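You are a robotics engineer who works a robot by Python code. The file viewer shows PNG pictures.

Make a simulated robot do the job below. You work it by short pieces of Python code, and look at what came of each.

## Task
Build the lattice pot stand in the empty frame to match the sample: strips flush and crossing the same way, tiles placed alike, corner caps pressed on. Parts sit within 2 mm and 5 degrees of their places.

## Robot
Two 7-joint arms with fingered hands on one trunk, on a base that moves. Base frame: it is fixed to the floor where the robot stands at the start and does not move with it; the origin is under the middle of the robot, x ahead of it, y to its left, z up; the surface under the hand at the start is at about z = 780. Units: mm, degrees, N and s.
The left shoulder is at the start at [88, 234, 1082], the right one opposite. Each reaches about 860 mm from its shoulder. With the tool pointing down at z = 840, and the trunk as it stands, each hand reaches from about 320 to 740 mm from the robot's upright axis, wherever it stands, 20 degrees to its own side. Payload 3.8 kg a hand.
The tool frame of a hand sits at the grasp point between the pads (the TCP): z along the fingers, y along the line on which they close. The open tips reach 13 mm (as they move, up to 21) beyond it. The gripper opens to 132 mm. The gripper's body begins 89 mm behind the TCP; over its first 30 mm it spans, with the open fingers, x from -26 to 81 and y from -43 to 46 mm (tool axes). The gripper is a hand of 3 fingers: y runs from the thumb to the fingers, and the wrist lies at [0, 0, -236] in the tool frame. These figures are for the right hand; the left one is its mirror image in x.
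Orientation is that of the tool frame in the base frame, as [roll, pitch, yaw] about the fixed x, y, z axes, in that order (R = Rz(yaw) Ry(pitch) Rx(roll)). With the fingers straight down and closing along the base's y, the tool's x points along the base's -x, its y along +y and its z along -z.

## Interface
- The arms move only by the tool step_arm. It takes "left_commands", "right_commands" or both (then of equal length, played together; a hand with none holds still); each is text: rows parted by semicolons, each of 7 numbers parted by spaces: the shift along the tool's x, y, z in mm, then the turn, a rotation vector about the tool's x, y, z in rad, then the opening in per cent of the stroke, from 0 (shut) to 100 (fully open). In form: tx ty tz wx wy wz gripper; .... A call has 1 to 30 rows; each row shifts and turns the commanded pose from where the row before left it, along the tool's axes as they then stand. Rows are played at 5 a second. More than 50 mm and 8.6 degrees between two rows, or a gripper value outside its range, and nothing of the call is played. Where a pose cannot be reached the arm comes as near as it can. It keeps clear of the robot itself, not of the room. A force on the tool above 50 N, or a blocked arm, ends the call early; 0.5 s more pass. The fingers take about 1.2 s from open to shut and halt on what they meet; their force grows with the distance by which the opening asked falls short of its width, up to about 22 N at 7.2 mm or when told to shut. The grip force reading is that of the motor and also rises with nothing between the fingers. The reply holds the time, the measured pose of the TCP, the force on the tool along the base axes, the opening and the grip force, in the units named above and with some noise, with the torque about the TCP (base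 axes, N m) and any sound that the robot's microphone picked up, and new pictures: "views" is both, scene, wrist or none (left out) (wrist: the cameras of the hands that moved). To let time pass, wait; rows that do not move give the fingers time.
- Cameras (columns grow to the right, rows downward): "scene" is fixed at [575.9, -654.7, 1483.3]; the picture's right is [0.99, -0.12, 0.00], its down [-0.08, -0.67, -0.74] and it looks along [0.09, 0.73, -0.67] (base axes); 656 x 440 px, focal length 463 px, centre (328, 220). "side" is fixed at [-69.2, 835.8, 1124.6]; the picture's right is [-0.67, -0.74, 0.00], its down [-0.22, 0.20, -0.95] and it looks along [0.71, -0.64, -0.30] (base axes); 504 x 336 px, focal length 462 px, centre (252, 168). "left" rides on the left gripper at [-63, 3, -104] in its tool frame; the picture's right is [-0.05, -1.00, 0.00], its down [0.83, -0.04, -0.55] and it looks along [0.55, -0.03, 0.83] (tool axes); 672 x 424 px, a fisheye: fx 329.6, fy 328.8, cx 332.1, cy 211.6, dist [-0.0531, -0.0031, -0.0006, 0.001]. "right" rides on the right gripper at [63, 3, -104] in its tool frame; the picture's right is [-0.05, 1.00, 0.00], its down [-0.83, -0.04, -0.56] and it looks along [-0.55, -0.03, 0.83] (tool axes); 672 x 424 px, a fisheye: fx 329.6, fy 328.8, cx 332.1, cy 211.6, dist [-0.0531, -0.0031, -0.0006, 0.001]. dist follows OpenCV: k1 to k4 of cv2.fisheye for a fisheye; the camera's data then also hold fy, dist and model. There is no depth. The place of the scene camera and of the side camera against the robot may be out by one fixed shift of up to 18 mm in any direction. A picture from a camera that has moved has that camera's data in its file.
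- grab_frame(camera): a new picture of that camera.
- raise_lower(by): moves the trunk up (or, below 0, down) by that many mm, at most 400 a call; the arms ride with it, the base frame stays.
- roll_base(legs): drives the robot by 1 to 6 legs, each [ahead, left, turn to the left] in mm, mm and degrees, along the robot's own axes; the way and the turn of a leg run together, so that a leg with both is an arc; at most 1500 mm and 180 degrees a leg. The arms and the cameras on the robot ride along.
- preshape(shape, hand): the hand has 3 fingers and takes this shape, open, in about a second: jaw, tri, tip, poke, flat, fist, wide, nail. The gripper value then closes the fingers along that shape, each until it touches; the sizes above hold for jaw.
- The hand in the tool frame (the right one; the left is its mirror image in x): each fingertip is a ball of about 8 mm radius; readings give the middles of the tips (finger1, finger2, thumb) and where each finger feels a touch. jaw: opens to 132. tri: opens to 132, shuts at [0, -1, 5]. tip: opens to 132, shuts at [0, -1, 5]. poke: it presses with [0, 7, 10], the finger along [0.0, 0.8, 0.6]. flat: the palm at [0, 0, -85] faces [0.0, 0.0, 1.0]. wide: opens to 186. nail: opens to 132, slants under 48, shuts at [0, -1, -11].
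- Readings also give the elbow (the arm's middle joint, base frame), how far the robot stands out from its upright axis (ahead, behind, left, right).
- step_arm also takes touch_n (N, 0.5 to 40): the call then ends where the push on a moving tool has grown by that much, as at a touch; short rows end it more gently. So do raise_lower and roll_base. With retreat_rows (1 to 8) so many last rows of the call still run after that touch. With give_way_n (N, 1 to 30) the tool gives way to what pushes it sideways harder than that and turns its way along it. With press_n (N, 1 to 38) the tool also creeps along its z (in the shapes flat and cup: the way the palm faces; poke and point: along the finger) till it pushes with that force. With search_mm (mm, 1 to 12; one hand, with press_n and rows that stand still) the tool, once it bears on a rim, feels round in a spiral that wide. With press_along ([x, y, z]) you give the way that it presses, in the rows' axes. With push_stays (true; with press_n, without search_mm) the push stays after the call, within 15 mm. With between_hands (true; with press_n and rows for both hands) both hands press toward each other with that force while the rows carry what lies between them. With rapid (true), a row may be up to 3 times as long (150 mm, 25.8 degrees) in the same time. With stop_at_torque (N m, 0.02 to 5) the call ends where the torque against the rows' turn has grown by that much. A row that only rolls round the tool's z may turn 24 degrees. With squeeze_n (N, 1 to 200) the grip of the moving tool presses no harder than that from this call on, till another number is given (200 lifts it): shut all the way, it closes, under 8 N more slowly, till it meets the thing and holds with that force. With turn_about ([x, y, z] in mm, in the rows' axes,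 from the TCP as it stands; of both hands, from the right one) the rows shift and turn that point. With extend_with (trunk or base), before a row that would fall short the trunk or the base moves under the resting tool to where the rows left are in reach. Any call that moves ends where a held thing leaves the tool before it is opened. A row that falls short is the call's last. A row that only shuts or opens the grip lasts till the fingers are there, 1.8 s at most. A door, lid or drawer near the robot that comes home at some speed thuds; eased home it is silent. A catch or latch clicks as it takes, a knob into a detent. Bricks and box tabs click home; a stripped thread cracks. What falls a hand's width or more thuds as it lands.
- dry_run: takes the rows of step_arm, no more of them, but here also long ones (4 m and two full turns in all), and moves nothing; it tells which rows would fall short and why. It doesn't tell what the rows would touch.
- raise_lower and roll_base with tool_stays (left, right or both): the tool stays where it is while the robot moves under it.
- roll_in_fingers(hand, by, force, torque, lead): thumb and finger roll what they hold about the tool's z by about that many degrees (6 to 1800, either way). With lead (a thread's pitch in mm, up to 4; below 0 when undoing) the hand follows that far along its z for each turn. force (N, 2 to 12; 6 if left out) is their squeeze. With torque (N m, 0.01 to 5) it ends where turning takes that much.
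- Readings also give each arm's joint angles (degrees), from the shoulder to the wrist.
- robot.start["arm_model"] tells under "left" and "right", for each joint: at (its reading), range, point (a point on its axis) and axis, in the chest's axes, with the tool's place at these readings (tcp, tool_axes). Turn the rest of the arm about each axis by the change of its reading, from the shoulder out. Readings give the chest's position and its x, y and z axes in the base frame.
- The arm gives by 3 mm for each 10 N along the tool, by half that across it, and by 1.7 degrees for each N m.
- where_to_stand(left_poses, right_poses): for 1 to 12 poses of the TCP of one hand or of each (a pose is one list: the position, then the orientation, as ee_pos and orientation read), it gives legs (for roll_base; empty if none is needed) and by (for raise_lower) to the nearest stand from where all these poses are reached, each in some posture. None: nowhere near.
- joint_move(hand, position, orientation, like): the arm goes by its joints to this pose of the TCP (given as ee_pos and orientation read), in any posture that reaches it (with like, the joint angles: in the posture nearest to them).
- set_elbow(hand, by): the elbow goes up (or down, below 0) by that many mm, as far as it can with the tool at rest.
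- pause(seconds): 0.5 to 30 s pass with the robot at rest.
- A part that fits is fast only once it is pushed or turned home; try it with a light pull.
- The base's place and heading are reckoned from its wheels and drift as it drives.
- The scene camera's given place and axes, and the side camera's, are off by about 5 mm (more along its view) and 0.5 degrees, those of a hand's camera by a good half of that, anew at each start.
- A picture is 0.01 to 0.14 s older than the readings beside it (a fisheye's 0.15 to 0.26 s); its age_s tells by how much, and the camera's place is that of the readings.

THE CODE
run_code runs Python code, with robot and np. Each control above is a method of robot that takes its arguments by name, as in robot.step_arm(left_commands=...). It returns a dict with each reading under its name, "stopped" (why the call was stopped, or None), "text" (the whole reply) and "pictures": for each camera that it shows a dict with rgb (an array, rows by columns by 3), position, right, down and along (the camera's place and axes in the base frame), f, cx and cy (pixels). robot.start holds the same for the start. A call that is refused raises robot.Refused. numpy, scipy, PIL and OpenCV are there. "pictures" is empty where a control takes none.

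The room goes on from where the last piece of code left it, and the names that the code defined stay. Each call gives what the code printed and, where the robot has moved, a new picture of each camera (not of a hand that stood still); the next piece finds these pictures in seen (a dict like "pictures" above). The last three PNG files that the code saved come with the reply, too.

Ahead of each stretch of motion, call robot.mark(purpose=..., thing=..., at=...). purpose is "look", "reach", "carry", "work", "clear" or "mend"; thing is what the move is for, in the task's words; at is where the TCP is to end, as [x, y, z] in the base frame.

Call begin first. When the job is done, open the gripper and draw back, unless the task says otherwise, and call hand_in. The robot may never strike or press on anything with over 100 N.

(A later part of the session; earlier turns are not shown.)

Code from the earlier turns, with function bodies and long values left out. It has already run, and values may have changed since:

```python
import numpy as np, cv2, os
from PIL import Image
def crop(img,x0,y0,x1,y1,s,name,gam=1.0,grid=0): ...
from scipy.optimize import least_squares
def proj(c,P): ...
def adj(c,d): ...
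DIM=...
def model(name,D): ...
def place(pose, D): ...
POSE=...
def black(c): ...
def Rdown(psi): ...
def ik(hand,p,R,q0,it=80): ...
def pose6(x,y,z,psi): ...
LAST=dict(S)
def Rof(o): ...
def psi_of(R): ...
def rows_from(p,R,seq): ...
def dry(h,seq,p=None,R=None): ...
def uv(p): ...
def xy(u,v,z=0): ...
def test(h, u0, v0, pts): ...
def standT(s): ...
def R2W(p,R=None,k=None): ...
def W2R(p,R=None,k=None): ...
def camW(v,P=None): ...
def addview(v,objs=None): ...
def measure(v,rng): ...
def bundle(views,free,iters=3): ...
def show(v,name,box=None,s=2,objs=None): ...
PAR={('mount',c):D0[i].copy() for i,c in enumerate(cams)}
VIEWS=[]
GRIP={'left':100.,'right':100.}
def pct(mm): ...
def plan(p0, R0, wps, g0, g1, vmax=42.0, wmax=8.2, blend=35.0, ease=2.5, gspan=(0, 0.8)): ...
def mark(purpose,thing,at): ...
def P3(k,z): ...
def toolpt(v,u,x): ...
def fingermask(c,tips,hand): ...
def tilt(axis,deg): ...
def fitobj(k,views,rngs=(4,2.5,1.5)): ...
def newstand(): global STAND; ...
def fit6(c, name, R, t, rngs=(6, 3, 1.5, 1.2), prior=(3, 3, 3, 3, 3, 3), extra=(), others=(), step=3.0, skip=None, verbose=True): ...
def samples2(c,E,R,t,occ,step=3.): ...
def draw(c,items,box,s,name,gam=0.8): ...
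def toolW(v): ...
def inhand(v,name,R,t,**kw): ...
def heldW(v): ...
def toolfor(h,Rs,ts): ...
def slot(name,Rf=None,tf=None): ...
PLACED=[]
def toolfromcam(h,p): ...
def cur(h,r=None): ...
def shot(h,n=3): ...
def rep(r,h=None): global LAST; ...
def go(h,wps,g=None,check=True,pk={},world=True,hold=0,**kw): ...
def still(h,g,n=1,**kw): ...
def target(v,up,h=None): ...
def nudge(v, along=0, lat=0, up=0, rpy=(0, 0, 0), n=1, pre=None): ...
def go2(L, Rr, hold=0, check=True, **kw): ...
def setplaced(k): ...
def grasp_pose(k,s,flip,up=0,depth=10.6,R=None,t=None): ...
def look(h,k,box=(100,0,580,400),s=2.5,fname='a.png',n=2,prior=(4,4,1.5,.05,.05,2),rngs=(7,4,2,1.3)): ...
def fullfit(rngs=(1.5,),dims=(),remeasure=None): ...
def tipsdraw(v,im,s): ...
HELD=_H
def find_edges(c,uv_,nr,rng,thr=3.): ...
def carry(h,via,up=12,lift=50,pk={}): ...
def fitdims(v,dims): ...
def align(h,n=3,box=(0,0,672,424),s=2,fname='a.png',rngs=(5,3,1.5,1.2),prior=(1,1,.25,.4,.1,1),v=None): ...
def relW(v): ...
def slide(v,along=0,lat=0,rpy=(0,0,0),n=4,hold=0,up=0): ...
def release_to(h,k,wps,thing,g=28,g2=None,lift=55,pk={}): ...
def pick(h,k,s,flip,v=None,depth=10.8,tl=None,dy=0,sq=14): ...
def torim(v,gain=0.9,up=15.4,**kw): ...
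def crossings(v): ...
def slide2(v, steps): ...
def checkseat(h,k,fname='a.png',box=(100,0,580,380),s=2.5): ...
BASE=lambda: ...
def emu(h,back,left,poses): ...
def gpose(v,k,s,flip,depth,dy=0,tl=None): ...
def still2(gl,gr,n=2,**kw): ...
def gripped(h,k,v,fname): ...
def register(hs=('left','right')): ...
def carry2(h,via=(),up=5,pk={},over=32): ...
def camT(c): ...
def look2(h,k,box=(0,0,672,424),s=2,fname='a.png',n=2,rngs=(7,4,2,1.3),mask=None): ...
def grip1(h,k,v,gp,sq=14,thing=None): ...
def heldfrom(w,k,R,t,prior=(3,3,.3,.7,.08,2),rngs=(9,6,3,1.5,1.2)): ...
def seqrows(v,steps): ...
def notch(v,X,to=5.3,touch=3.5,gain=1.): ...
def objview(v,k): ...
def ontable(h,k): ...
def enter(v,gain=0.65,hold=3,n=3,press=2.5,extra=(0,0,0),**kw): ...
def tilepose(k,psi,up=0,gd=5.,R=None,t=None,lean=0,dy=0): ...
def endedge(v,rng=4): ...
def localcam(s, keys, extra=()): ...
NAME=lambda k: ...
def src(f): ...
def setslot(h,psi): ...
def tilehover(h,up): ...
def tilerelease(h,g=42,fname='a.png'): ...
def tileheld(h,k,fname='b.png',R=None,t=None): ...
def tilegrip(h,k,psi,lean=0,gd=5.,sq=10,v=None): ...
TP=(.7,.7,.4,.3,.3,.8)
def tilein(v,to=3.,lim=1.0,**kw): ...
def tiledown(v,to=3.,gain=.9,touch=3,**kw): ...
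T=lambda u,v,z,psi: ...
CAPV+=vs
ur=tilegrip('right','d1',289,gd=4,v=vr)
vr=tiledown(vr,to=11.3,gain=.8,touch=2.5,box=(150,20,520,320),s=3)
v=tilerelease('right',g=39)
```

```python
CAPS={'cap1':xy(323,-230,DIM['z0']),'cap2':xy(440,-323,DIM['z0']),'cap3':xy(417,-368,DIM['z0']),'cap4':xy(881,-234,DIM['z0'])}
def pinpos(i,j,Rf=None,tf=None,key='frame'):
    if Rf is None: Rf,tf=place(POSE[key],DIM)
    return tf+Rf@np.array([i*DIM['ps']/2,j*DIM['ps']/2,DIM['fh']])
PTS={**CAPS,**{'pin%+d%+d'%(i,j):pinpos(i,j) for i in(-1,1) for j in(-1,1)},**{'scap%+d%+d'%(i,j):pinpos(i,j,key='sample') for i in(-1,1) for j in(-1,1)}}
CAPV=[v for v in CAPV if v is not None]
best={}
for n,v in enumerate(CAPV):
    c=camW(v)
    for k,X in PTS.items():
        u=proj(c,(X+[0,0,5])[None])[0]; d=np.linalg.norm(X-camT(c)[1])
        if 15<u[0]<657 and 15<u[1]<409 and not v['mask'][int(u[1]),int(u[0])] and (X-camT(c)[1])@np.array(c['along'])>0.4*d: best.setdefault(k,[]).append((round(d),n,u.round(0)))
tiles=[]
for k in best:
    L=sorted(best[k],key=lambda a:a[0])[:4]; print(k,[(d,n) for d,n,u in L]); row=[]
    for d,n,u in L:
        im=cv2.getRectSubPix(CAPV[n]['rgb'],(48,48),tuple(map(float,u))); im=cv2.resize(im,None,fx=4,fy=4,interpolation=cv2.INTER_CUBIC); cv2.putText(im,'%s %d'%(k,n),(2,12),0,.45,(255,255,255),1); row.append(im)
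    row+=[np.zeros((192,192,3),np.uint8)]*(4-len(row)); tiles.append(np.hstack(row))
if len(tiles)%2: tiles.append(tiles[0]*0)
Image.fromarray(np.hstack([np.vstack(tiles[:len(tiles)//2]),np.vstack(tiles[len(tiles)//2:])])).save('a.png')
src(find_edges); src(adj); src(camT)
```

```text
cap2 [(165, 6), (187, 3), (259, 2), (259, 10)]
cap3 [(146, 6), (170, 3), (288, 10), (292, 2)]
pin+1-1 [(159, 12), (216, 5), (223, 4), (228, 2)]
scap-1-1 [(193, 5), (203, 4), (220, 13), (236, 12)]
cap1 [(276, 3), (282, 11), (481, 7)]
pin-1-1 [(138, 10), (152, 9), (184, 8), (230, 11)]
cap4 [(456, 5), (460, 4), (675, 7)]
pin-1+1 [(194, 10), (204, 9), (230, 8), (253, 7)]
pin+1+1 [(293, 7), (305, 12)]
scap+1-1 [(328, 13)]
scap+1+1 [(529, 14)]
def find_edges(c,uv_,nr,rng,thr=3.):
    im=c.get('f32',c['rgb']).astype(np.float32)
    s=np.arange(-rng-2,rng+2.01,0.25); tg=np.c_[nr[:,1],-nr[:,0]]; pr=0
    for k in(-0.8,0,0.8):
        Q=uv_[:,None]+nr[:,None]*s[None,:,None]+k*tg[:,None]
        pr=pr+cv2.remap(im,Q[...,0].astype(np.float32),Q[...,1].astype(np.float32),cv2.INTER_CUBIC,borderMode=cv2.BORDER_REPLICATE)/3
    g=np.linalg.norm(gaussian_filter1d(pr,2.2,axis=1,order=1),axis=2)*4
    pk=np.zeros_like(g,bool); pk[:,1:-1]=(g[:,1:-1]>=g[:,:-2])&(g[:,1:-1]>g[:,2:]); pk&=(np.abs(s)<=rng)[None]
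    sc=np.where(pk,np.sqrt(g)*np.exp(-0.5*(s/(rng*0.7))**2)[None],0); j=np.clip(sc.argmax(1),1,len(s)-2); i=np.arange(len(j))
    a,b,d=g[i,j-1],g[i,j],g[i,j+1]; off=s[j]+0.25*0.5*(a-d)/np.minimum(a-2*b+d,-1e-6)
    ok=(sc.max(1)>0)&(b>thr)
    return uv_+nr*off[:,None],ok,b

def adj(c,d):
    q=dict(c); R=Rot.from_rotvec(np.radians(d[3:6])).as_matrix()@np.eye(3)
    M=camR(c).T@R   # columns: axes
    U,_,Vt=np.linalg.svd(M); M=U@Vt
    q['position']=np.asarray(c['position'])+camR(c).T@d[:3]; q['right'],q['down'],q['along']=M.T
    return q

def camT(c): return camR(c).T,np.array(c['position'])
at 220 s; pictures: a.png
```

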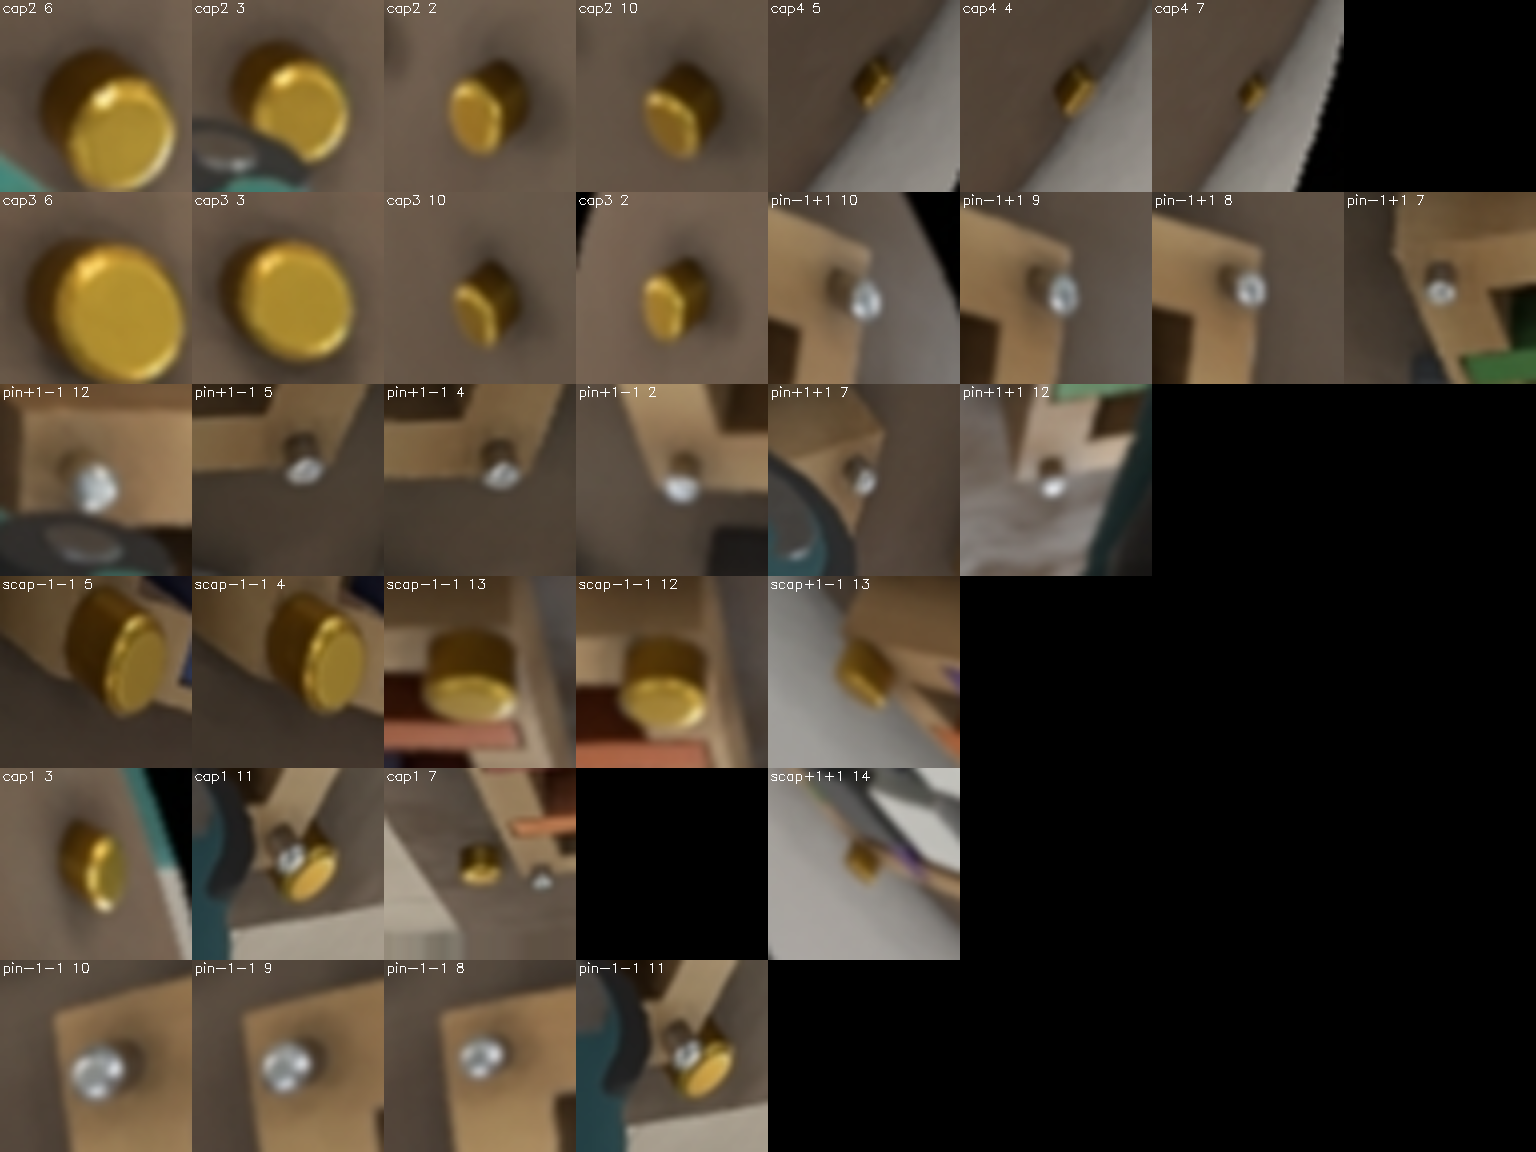

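```python
def framefit(v,extra=(),verbose=False):
    c=camW(v); Rf,tf=place(POSE['frame'],DIM)
    oth=[(*slot(o),model(o,DIM)[1]) for o in PLACED]+list(extra)
    return fit6(c,'frame',Rf,tf,rngs=(7,4,2,1.3),prior=(3,3,2,.15,.15,1),others=oth,verbose=verbose)
def framecam(v,**kw):
    # camera moved so that the frame lies at its nominal place
    c=dict(camW(v)); Rf,tf=framefit(v,**kw); R0,t0=place(POSE['frame'],DIM); A=R0@Rf.T; M,p=camT(c)
    c['position']=t0+A@(p-tf); c['right'],c['down'],c['along']=(A@M).T; return c
def cylpts(r,h,ch=.9,n=72):
    a=np.arange(n)*2*np.pi/n; C=np.c_[np.cos(a),np.sin(a)]
    prof=[(r-ch,0),(r-.3*ch,.3*ch),(r,ch),(r,h-ch),(r-.3*ch,h-.3*ch),(r-ch,h)]
    return np.vstack([np.c_[C*q,np.full(n,z)] for q,z in prof])
def hullsamp(c,X,step=1.5):
    u=proj(c,X); i=cv2.convexHull(u.astype(np.float32),returnPoints=False)[:,0]; j=np.roll(i,-1); L=np.linalg.norm(u[j]-u[i],axis=1); S=np.r_[0,np.cumsum(L)]
    s=np.arange(0,S[-1],step); k=np.searchsorted(S,s,side='right')-1; f=(s-S[k])/np.maximum(L[k],1e-9)
    a,b=i[k],j[k]; p=u[a]+(u[b]-u[a])*f[:,None]; t=(u[b]-u[a])/np.maximum(L[k],1e-9)[:,None]; nr=np.c_[t[:,1],-t[:,0]]; nr*=np.sign(((p-u.mean(0))*nr).sum(1))[:,None]
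    return a,b,f,p,nr
def gold(c):
    im=c.get('f32',c['rgb']).astype(np.float32); g=(im[...,0]+im[...,1]-2*im[...,2])/(im.sum(2)+12)
    return np.repeat((g*300)[...,None],3,2)
def cylfit(obs,x0,fun,sig,rngs=(4,2.5,1.5),usegold=False,verbose=True):
    # obs: list of cameras; fun(x,n)->3D points for view n
    x=np.array(x0,float); sig=np.array(sig,float)
    for rng in rngs:
        D=[]
        for n,c in enumerate(obs):
            a,b,f,p,nr=hullsamp(c,fun(x,n)); m,ok,_=find_edges({'f32':gold(c),'rgb':0} if usegold else c,p,nr,rng,2.5)
            if 'cmask' in c: ok&=~c['cmask'][np.clip(p[:,1].round().astype(int),0,423),np.clip(p[:,0].round().astype(int),0,671)]
            D.append((a[ok],b[ok],f[ok],m[ok],nr[ok]))
        def res(x):
            o=[]
            for n,(c,(a,b,f,m,nr)) in enumerate(zip(obs,D)):
                X=fun(x,n); o.append(((proj(c,X[a]+(X[b]-X[a])*f[:,None])-m)*nr).sum(1))
            return np.r_[np.concatenate(o),(x-x0)/sig*.5]
        s=least_squares(res,x,loss='soft_l1',f_scale=.3); x=s.x
    sd=np.sqrt(np.diag(np.linalg.inv(s.jac.T@s.jac)))*.6
    if verbose: print('cyl n',len(s.fun)-len(x),'res %.2f'%np.median(np.abs(s.fun)),'x',x.round(2),'sd',sd.round(2))
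    return x
def cyldraw(c,X,size=56,s=5,extra=()):
    a,b,f,p,nr=hullsamp(c,X,1.5); m=p.mean(0); im=cv2.resize(cv2.getRectSubPix(c['rgb'],(size,size),tuple(map(float,m))),None,fx=s,fy=s,interpolation=cv2.INTER_CUBIC)
    for q in p: cv2.circle(im,tuple(np.round((q-m+size/2)*s).astype(int)),1,(0,255,255),-1)
    for E in extra:
        for q in hullsamp(c,E,1.5)[3]: cv2.circle(im,tuple(np.round((q-m+size/2)*s).astype(int)),1,(255,0,255),-1)
    return im
FC={n:framecam(CAPV[n]) for n in(2,4,5,7,8,9,10,11,12,13)}
FC[3]=camW(VIEWS[[w['id'] for w in VIEWS].index(CAPV[3]['vid'])])
ims=[]
for k,ns in(('cap2',(2,10,8,9,5)),('cap3',(2,10,8,9,3,5)),('cap1',(8,9,10,3))):
    obs=[FC[n] for n in ns]
    fun=lambda x,n:cylpts(x[2],x[3])+np.array([x[0],x[1],DIM['z0']])
    x=cylfit(obs,[*CAPS[k][:2],8,11],fun,[5,5,2,2],usegold=True,rngs=(6,4,2.5,1.5)); print(k,uv(np.r_[x[:2],0]))
    CAPS[k]=np.r_[x[:2],DIM['z0']]
    ims.append(np.hstack([cyldraw(c,fun(x,0),size=48) for c in obs]+[np.zeros((240,240,3),np.uint8)]*(6-len(obs))))
Image.fromarray(np.vstack(ims)).save('a.png')
```

```text
cyl n 195 res 0.34 x [ 529.69 -132.95    7.02    9.64] sd [0.16 0.17 0.12 0.27]
cap2 [ 441.312 -321.695]
cyl n 240 res 0.46 x [ 525.92 -184.45    7.56    9.09] sd [0.08 0.09 0.07 0.18]
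cap3 [ 418.525 -368.031]
cyl n 218 res 0.42 x [386.52 -91.48   7.4   10.53] sd [0.07 0.11 0.07 0.28]
cap1 [ 324.11 -229.61]
at 220 s; pictures: a.png
```

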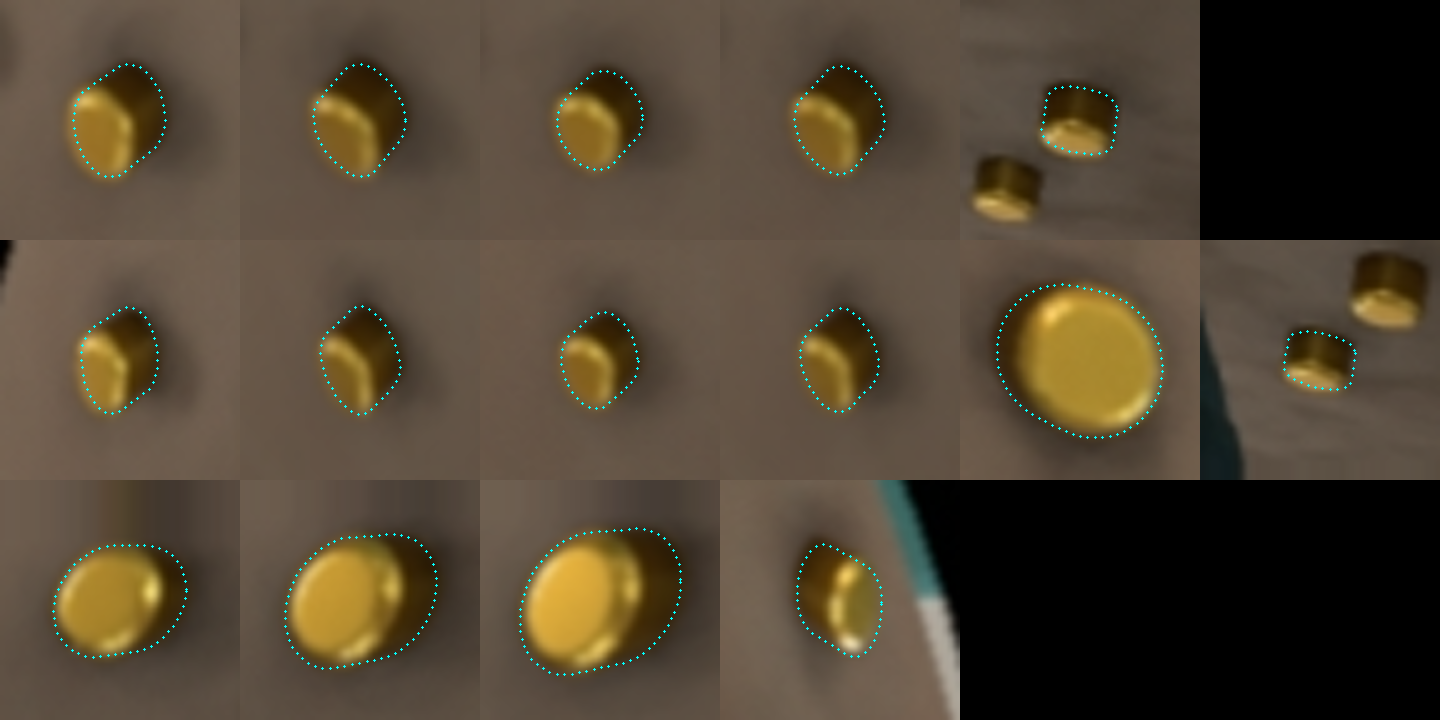

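```python
FC[6]=camW(CAPV[6])
L=[(6,'cap3'),(3,'cap3'),(6,'cap2'),(10,'cap1'),(9,'cap1'),(8,'cap1'),(2,'cap2'),(10,'cap2')]
obs=[FC[n] for n,k in L]
for ug in(True,False):
    fun=lambda x,n:cylpts(x[0],x[1])+CAPS[L[n][1]]+np.array([x[2+2*n],x[3+2*n],0])
    x=cylfit(obs,[7.4,10]+[0]*(2*len(L)),fun,[1,2]+[4]*(2*len(L)),usegold=ug,rngs=(7,5,3,2,1.3))
im1=np.hstack([cyldraw(c,fun(x,n),size=48,s=4) for n,c in enumerate(obs)])
# sample cap: camera fitted on the sample
def samplecam(v):
    c=dict(camW(v)); R0,t0=place(POSE['sample'],DIM); Rf,tf=fit6(c,'sample',R0,t0,rngs=(6,4,2,1.3),prior=(3,3,2,.15,.15,.5)); A=R0@Rf.T; M,p=camT(c)
    c['position']=t0+A@(p-tf); c['right'],c['down'],c['along']=(A@M).T; return c
obs2=[FC[n] for n in(4,5,12,13)]
P0=pinpos(-1,-1,key='sample')
fun2=lambda x,n:cylpts(x[2],x[3])+P0+np.array([x[0],x[1],x[4]])
x2=cylfit(obs2,[0,0,7.4,10,0],fun2,[3,3,1,2,3],rngs=(4,3,2,1.3))
im2=np.hstack([cyldraw(c,fun2(x2,n),size=48,s=4) for n,c in enumerate(obs2)]*2)
# pins
LP=[(10,-1,-1),(9,-1,-1),(8,-1,-1),(10,-1,1),(9,-1,1),(8,-1,1),(7,-1,1),(12,1,-1),(5,1,-1),(4,1,-1),(2,1,-1),(12,1,1),(7,1,1)]
def pintip(c,X,w=7):
    u=proj(c,X[None])[0]; x0,y0=np.round(u).astype(int); im=c['f32'][y0-w:y0+w+1,x0-w:x0+w+1]
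    g=im[...,2]-.62*im[...,0]; g=np.clip(g-max(.35*g.max(),0),0,None); Y,Xx=np.mgrid[-w:w+1,-w:w+1]
    return np.array([x0+(g*Xx).sum()/g.sum(),y0+(g*Y).sum()/g.sum()])
Rf,tf=place(POSE['frame'],DIM)
U=[pintip(FC[n],pinpos(i,j)+[0,0,7]) for n,i,j in LP]
rs=lambda q:np.concatenate([proj(FC[n],(tf+Rf@np.array([i*q[0],j*q[0],DIM['fh']+q[1]]))[None])[0]-u for (n,i,j),u in zip(LP,U)])
s=least_squares(rs,[106.7,7],loss='soft_l1',f_scale=.3); print(s.x,s.fun.reshape(-1,2).round(2))
im3=np.hstack([cyldraw(FC[n],cylpts(2.5,s.x[1]+.5)+tf+Rf@np.array([i*s.x[0],j*s.x[0],DIM['fh']]),size=24,s=8) for n,i,j in [LP[q] for q in(0,1,3,5,6,7,8,10)]])
Image.fromarray(np.vstack([im1,im2,im3])).save('a.png')
```

```text
cyl n 445 res 0.39 x [ 7.43  9.96 -1.45  2.2   0.07 -0.29 -1.32  2.14  0.02  0.07 -0.   -0.06  0.09 -0.43  0.22 -0.44 -0.39 -0.08] sd [0.06 0.25 0.08 0.09 0.1  0.12 0.09 0.12 0.11 0.15 0.11 0.16 0.13 0.2  0.24 0.26 0.33 0.28]
cyl n 445 res 0.25 x [ 7.2  11.01 -0.82  1.93  0.59 -0.83 -0.86  1.7  -0.17  0.98 -0.12  1.    0.77 -3.56 -0.31  0.47 -1.14  0.88] sd [0.05 0.19 0.08 0.07 0.09 0.08 0.09 0.12 0.1  0.15 0.13 0.14 0.16 0.15 0.18 0.21 0.22 0.2 ]
cyl n 217 res 0.22 x [ 0.51  1.17  7.32 10.88 -0.19] sd [0.07 0.06 0.06 0.18 0.11]
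[106.3     6.094] [[-0.58  0.23]
 [-0.72  0.19]
 [-0.76 -0.04]
 [-0.48 -0.12]
 [-0.03  0.31]
 [-0.29 -0.06]
 [ 0.01  0.61]
 [-0.18 -0.03]
 [-0.22  0.13]
 [ 0.05 -0.05]
 [ 0.15 -0.49]
 [-0.82 -0.43]
 [-0.42  0.4 ]]
at 220 s; pictures: a.png
```

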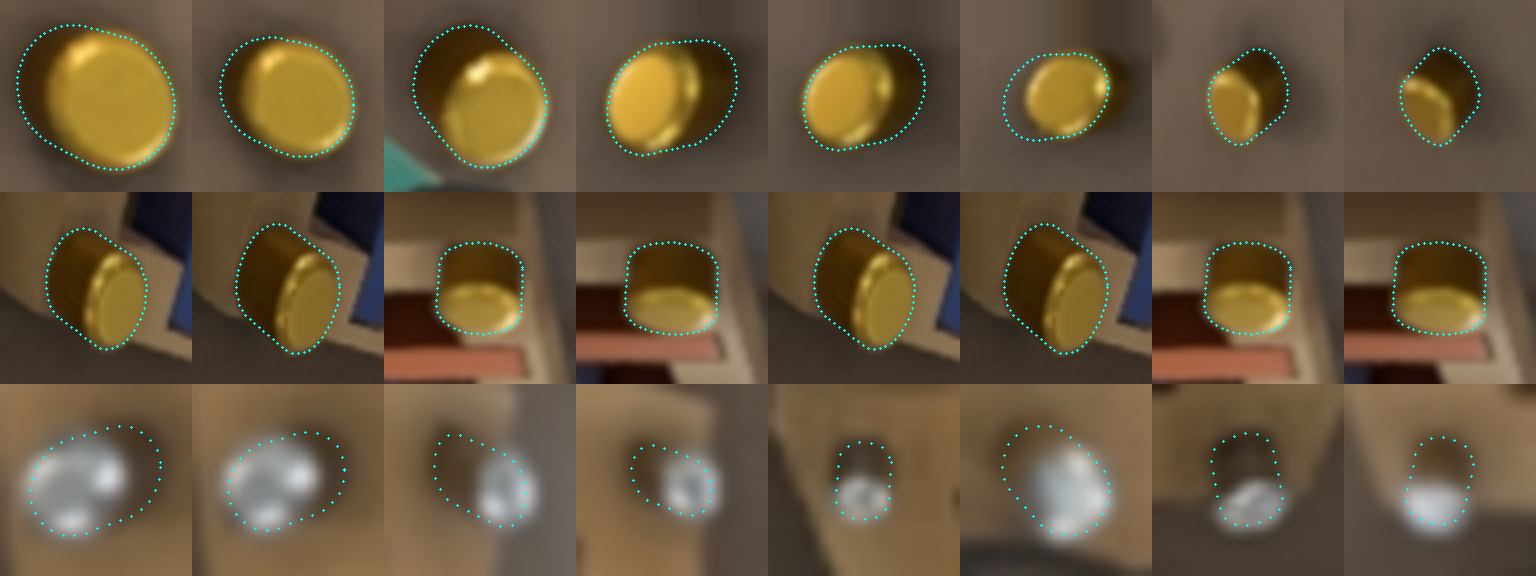

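```python
DIM['ps']=212.9; DIM['cr']=7.3; DIM['ch']=10.9; DIM['pr']=2.6; DIM['ph']=7.
def cappose(X,psi,up=0,lean=0,tz=14.6,dy=0,dx=0):
    Rg=Rdown(psi)
    if lean: Rg=tilt(Rg[:,1],lean)@Rg
    return X+np.array([0,0,tz-4.6+up])-Rg[:,2]*4.6*(-1)*(-1)*0+np.array([0,0,0])-Rg[:,2]*4.6-Rg[:,1]*dy-Rg[:,0]*dx,Rg
print(cappose(CAPS['cap2'],265)[0]-CAPS['cap2'])
pr,Rr_=R2W(*cur('right'))
mark('clear','dark tile',pr+[0,0,45])
r=go('right',[(pr+[0,0,45],Rr_)])
mark('reach','corner cap',cappose(CAPS['cap2'],265)[0])
r=robot.preshape(shape='tri',hand='right'); rep(r,'right'); GRIP['right']=100; print(r['right_fingertips'])
gp=cappose(CAPS['cap2'],265,up=24)
r=go('right',[(gp[0]+[0,0,45],gp[1]),gp],g=pct(30),pk=dict(gspan=(0,0.6)),hold=2); print(LAST['right_fingertips'])
vr=shot('right',3); crop(vr['rgb'],0,0,672,424,2,'a.png')
```

```text
[ 0.   0.  14.6]
t 221.2 stopped None
  right F [-0.3, 0.0, -0.3] mean None T [-0.04, -0.02, 0.02] w 38.2 gf 0.0 touch None q [111.1, 39.8, -69.1, 99.4, 90.9, -94.0, -96.0]
  rows 3 uvz [457.9 -88.1 872. ] psi 292.0 err [-0.41 -1.32  0.23] [-0.01  0.1   0.02]
t 222.1 stopped None
  right F [-0.3, -0.1, -0.7] mean None T [0.01, 0.0, 0.0] w 125.1 gf 0.0 touch None q [111.2, 39.8, -69.1, 99.4, 90.9, -94.0, -96.0]
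[[11.5, 73.5, 5.8], [-11.3, 72.6, 5.7], [0.1, -73.8, 5.0]]
t 224.7 stopped None
  right F [1.0, -0.3, -0.5] mean [0.1, 0.31, -0.15] T [0.01, 0.0, -0.01] w 30.2 gf 0.1 touch None q [92.9, 77.8, -67.1, 119.4, 89.0, -83.9, -89.1]
  rows 10 uvz [ 440.6 -319.7  819.8] psi 265.1 err [-1.44  1.57  0.96] [0.16 0.06 0.08]
[[12.2, 20.0, 4.1], [-11.9, 19.9, 4.7], [0.4, -22.2, 2.7]]
at 225 s; pictures: scene, right, side, a.png
```

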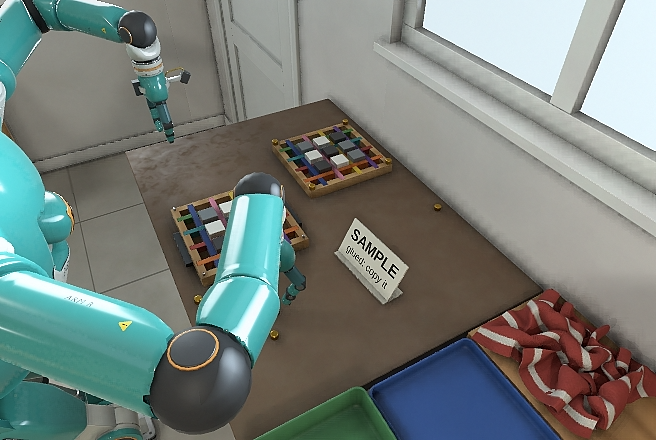

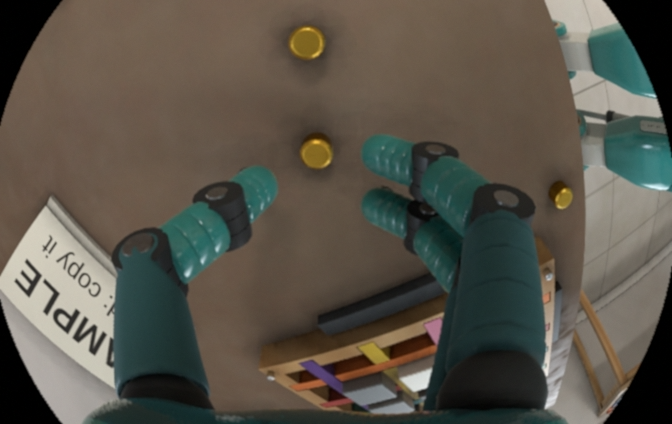

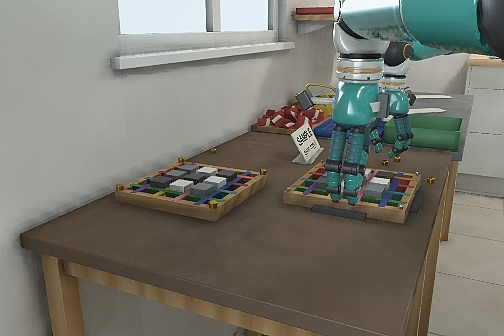

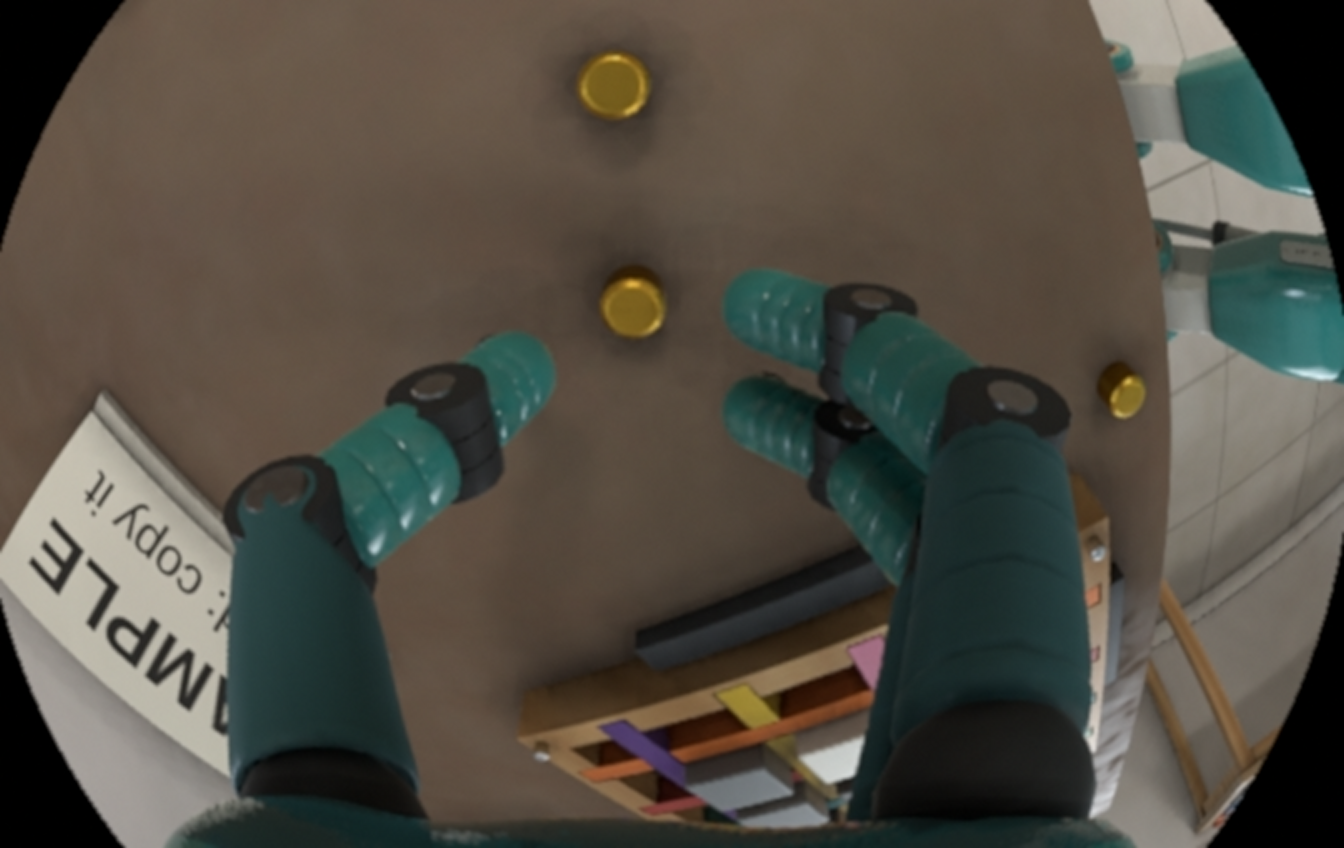

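```python
r=robot.preshape(shape='tip',hand='right'); rep(r,'right'); GRIP['right']=100; print(r['right_fingertips'])
r=still('right',pct(28),2); print(r['right_fingertips'])
vr=shot('right',3); crop(vr['rgb'],0,0,672,424,2,'a.png')
```

```text
t 225.6 stopped None
  right F [-0.1, 0.1, -0.1] mean None T [-0.04, 0.02, 0.0] w 124.2 gf 0.0 touch None q [92.9, 77.7, -67.1, 119.4, 89.0, -83.9, -89.1]
[[12.1, 71.9, 6.0], [-11.9, 71.9, 6.6], [0.2, -72.6, 5.1]]
t 228.3 stopped None
  right F [0.7, 0.2, -0.4] mean [-0.11, -0.1, 0.04] T [0.0, 0.02, -0.01] w 27.1 gf 0.0 touch None q [92.9, 77.7, -67.1, 119.4, 89.0, -83.9, -89.1]
[[12.4, 22.4, 4.9], [-12.6, 20.9, 5.2], [-0.2, -23.6, 3.7]]
at 228 s; pictures: scene, side, a.png
```

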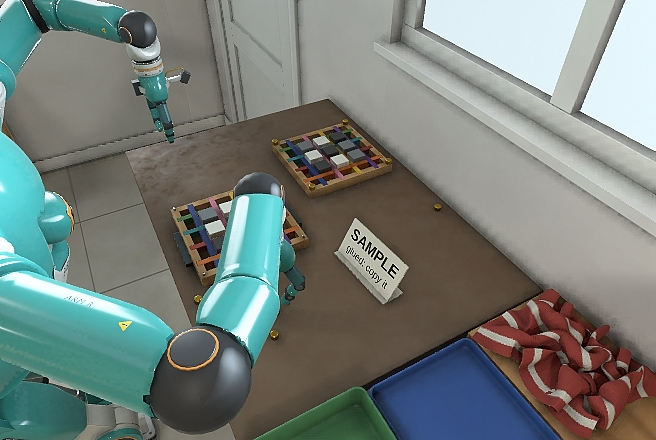

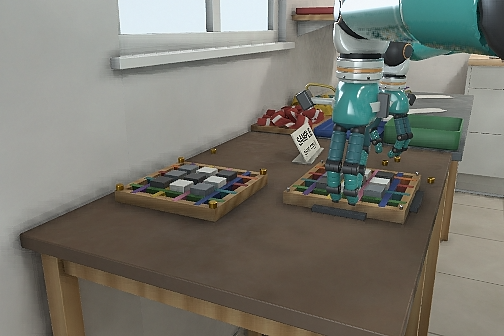

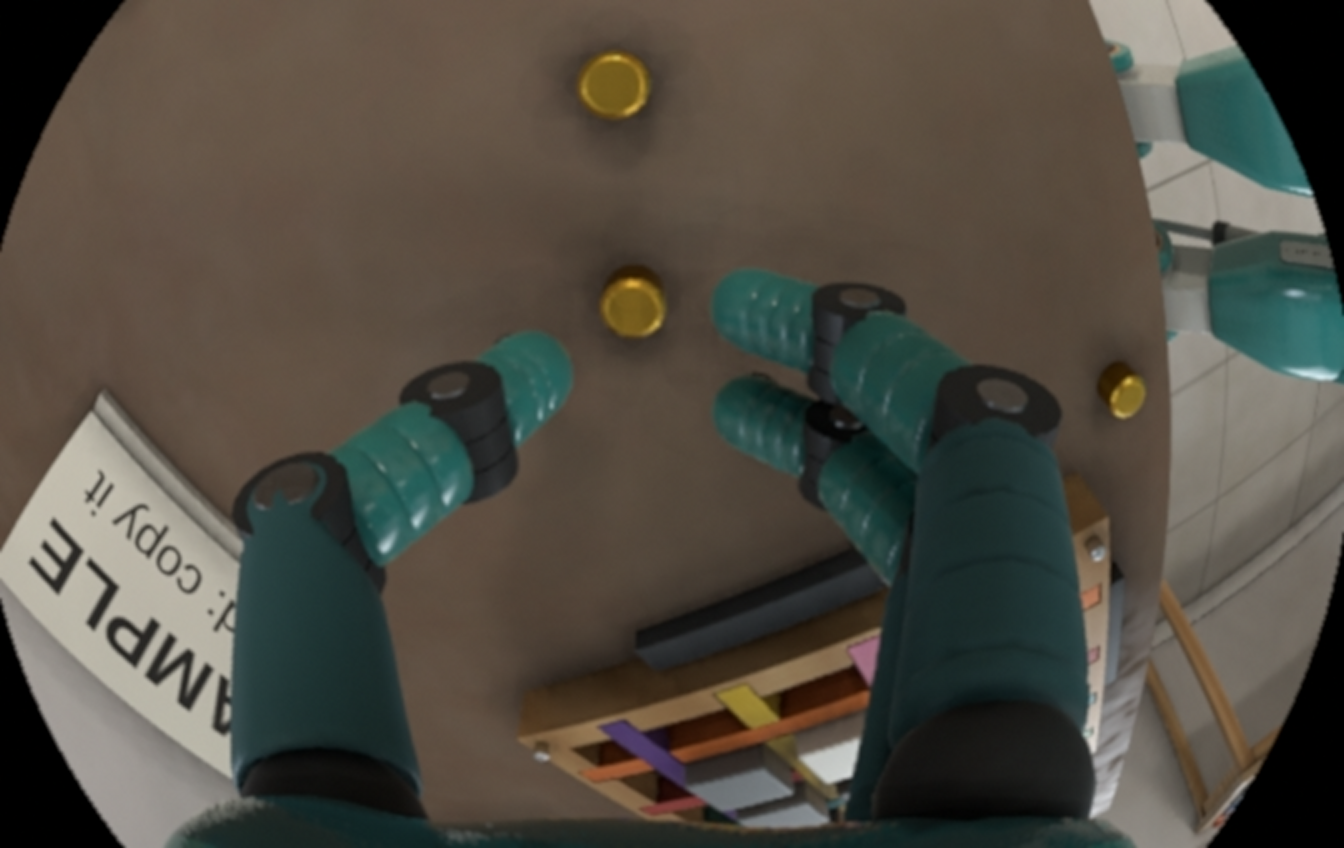

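```python
def capcam(v):
    w=addview(v)
    for rng in(6,4,2.5,1.5):
        measure(w,rng); e=bundle([w],[('jit',w['id'])])
    print('jit',PAR['jit',w['id']],e); return w
def caplook(h,k,v=None,fname='a.png',size=56):
    v=v or shot(h,3); c0=camW(v); w=capcam(dict(v)); c=camW(w); c['cmask']=v['mask']&False
    fun=lambda x,n:cylpts(DIM['cr'],DIM['ch'])+np.array([x[0],x[1],DIM['z0']])
    x=cylfit([c],CAPS[k][:2],fun,[6,6],usegold=True,rngs=(10,6,3),verbose=False)
    x=cylfit([c],x,fun,[3,3],rngs=(2,1.3)); X=np.r_[x,DIM['z0']]; print(k,'moved',(X-CAPS[k])[:2].round(1)); CAPS[k]=X
    if fname: Image.fromarray(cyldraw(c,fun(x,0),size=size,s=8)).save(fname)
    A=camT(c0)[0]@camT(c)[0].T; v['cap']=camT(c0)[1]+A@(X-camT(c)[1]); p,R=toolW(v); print('cap in tool',(R.T@(v['cap']-p)).round(1)); return v
vr=caplook('right','cap2',vr)
def balls(v,tips=None):
    c=camW(v); p,R=toolW(v); out=[]; im=cv2.resize(v['rgb'][100:260,220:440],None,fx=5,fy=5,interpolation=cv2.INTER_CUBIC)
    for T0,sg in zip(np.array(tips if tips is not None else LAST[v['cam']+'_fingertips']),(-1,-1,1)):
        x=np.array([T0[0],T0[1],7.6])
        def ring(x):
            X=p+R@np.array([x[0],x[1],T0[2]]); d=X-camT(c)[1]; d/=np.linalg.norm(d); e1=R[:,1]*sg; e1=e1-d*(e1@d); e1/=np.linalg.norm(e1); e2=np.cross(d,e1); a=np.radians(np.arange(-85,86,8))+np.radians(-20 if sg>0 else 0)*0
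            return proj(c,X+x[2]*(np.cos(a)[:,None]*e1+np.sin(a)[:,None]*e2)),proj(c,X[None])[0]
        for rng in(8,5,3,2):
            u,m0=ring(x); nr=(u-m0)/np.linalg.norm(u-m0,axis=1)[:,None]; m,ok,_=find_edges(c,u,nr,rng,4)
            x=least_squares(lambda x:np.r_[(((ring(x)[0]-m)*nr).sum(1))[ok],(x[2]-7.6)*.5],x,loss='soft_l1',f_scale=.3).x
        out.append(x)
        for q in ring(x)[0]: cv2.circle(im,tuple(np.round((q-[220,100]+.5)*5).astype(int)),2,(255,255,0),-1)
    Image.fromarray(im).save('b.png'); return np.array(out)
print(balls(vr))
```

```text
jit [0.257 0.228 0.579 0.021 0.009 0.004] [0.27]
cyl n 69 res 0.50 x [ 530.62 -133.25] sd [0.11 0.08]
cap2 moved [ 0.9 -0.3]
cap in tool [ 2.3 -2.8 39.3]
[[ 11.814  21.032   7.743]
 [-11.404  21.228   7.842]
 [  0.697 -21.852   8.193]]
at 228 s; pictures: a.png, b.png
```

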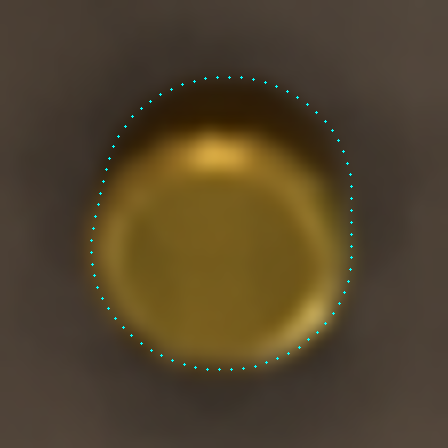

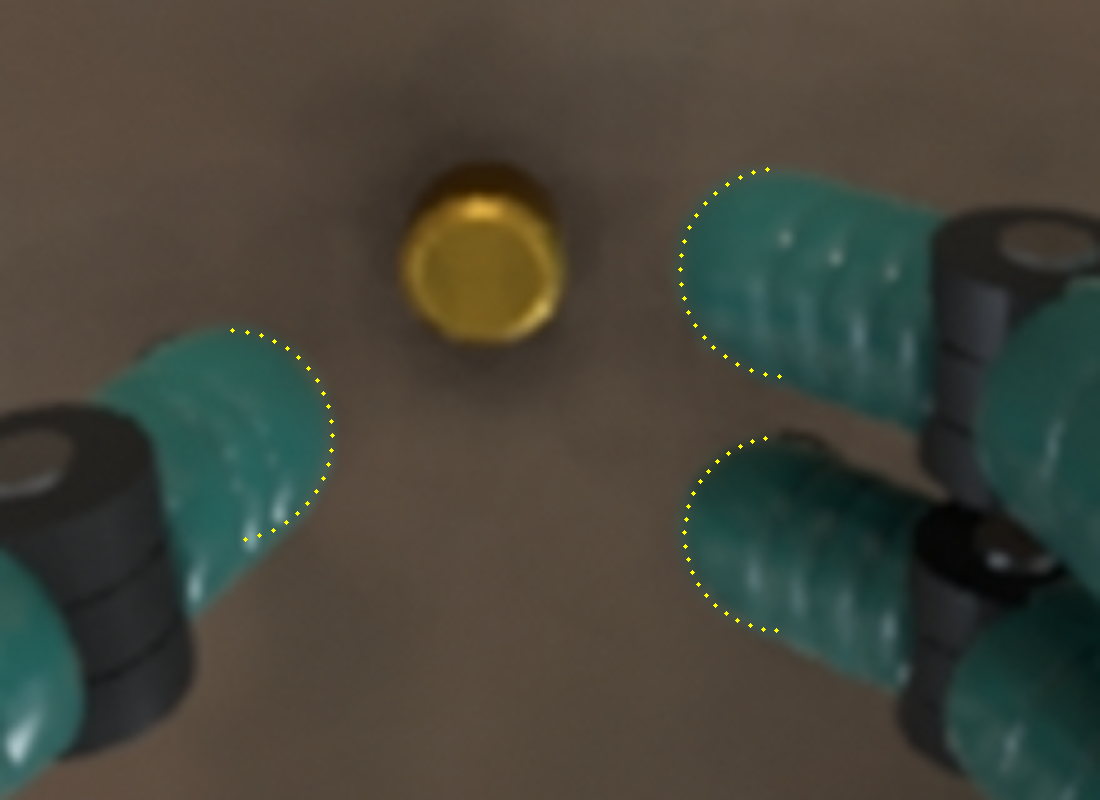

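```python
gp=cappose(vr['cap'],265,tz=14.4,dy=2.5,dx=.3)
mark('reach','corner cap',gp[0])
r=go('right',[(gp[0]+[0,0,11],gp[1]),gp],pk=dict(vmax=9,ease=1.5,blend=6),touch_n=3,hold=1)
vr=caplook('right','cap2',size=80)
```

```text
t 230.0 stopped None
  right F [0.4, 0.4, -0.1] mean None T [-0.02, -0.01, -0.03] w 27.5 gf 0.1 touch None q [90.5, 76.5, -68.4, 117.6, 86.1, -82.2, -90.0]
  rows 5 uvz [ 444.8 -324.4  794.8] psi 265.1 err [ 0.6  -0.5  -0.23] [-0.32  0.01  0.06]
jit [ 0.355  0.202  0.234  0.008  0.008 -0.001] [0.23]
cyl n 65 res 0.15 x [ 530.88 -133.27] sd [0.06 0.06]
cap2 moved [ 0.3 -0. ]
cap in tool [-0.4  2.8 14.5]
at 230 s; pictures: scene, right, side, a.png
```

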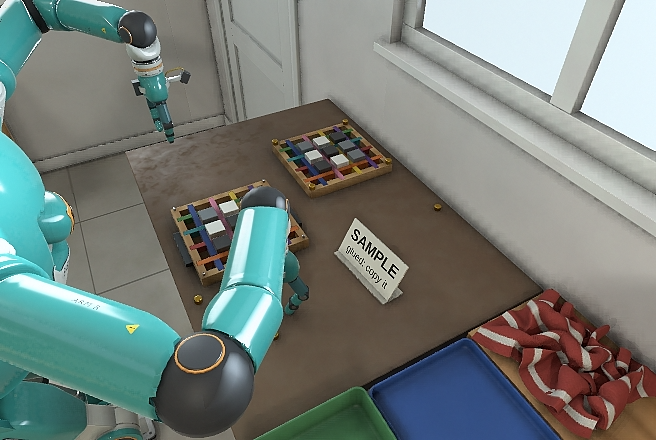

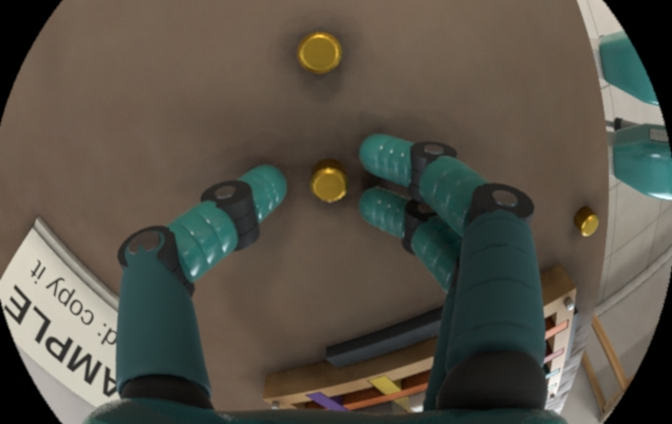

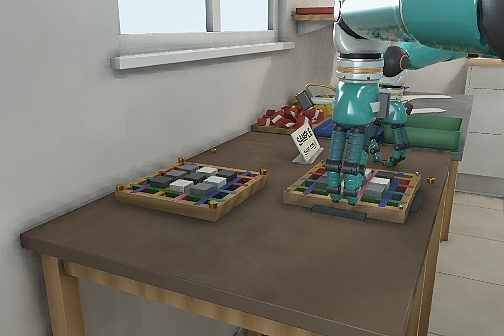

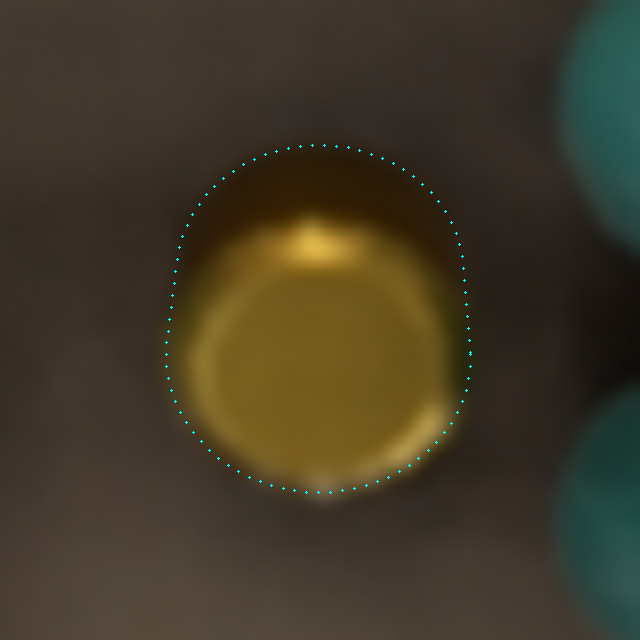

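```python
g=GRIP['right']
r=robot.step_arm(right_commands='0 0 0 0 0 0 %.2f; 0 0 0 0 0 0 %.2f; 0 0 0 0 0 0 0; 0 0 0 0 0 0 0'%(g,g),press_n=2,squeeze_n=6); GRIP['right']=0; rep(r,'right'); print(r['right_fingertips'])
v=shot('right',4); w=capcam(dict(v)); c=camW(w); c0=camW(v); p,R=toolW(v)
A=camT(c0)[0]@camT(c)[0].T; X0=camT(c0)[1]+A@(CAPS['cap2']-camT(c)[1]); print(R.T@(X0-p))
crop(v['rgb'],270,120,390,240,8,'a.png',gam=.7)
```

```text
t 231.3 stopped None
  right F [0.9, 0.5, 4.1] mean [0.31, 0.17, 2.07] T [-0.02, -0.1, 0.01] w 7.1 gf 0.1 touch [None, [-5.9, 8.0, 5.7], [-1.8, -14.0, 14.2]] q [90.5, 76.5, -68.4, 117.7, 86.0, -82.2, -90.0]
[[12.4, 11.9, 5.3], [-12.2, 11.5, 5.8], [0.1, -13.2, 4.8]]
jit [ 0.991  0.492  0.296 -0.002  0.023 -0.015] [0.26]
[-0.447  2.977 14.863]
at 231 s; pictures: scene, right, side, a.png
```

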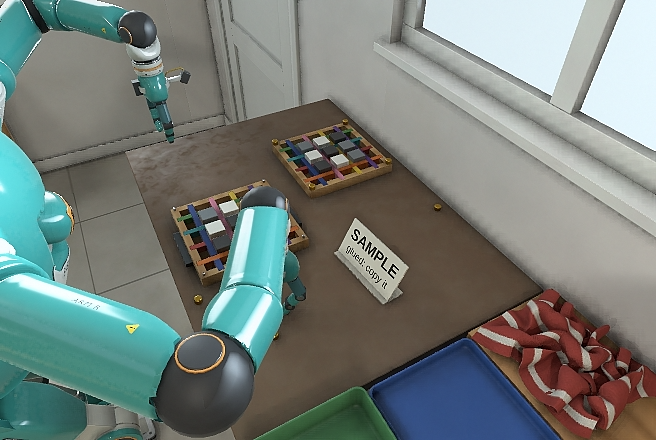

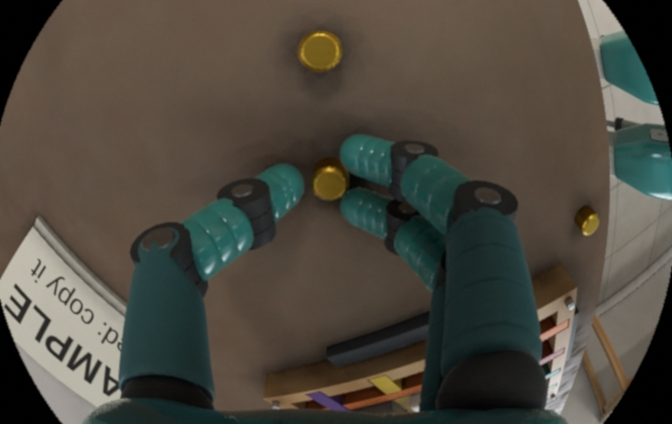

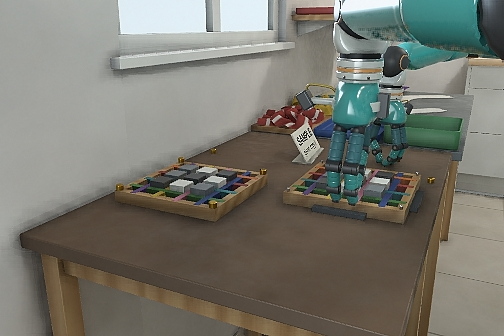

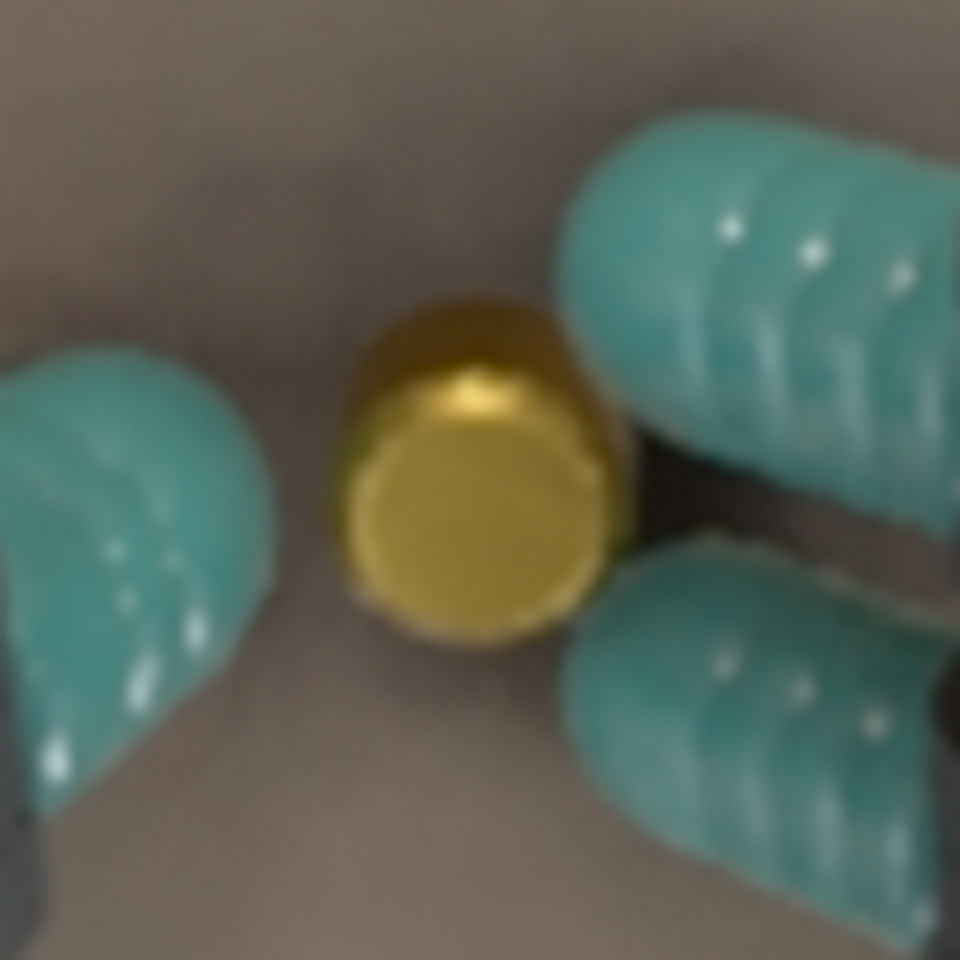

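```python
r=still('right',0,2); print(r['right_fingertips'])
v=shot('right',4); crop(v['rgb'],270,120,390,240,8,'a.png',gam=.7)
```

```text
t 232.2 stopped None
  right F [0.8, 0.0, 2.9] mean [0.79, 0.14, 2.74] T [0.04, -0.04, -0.02] w 5.7 gf 6.6 touch [[5.3, 6.7, 4.9], [-7.1, 7.0, 5.5], [-0.8, -6.6, 6.6]] q [90.5, 76.4, -68.4, 117.7, 86.0, -82.2, -90.0]
[[11.6, 10.2, 4.9], [-12.3, 10.7, 4.1], [0.3, -10.4, 3.6]]
at 232 s; pictures: scene, side, a.png
```

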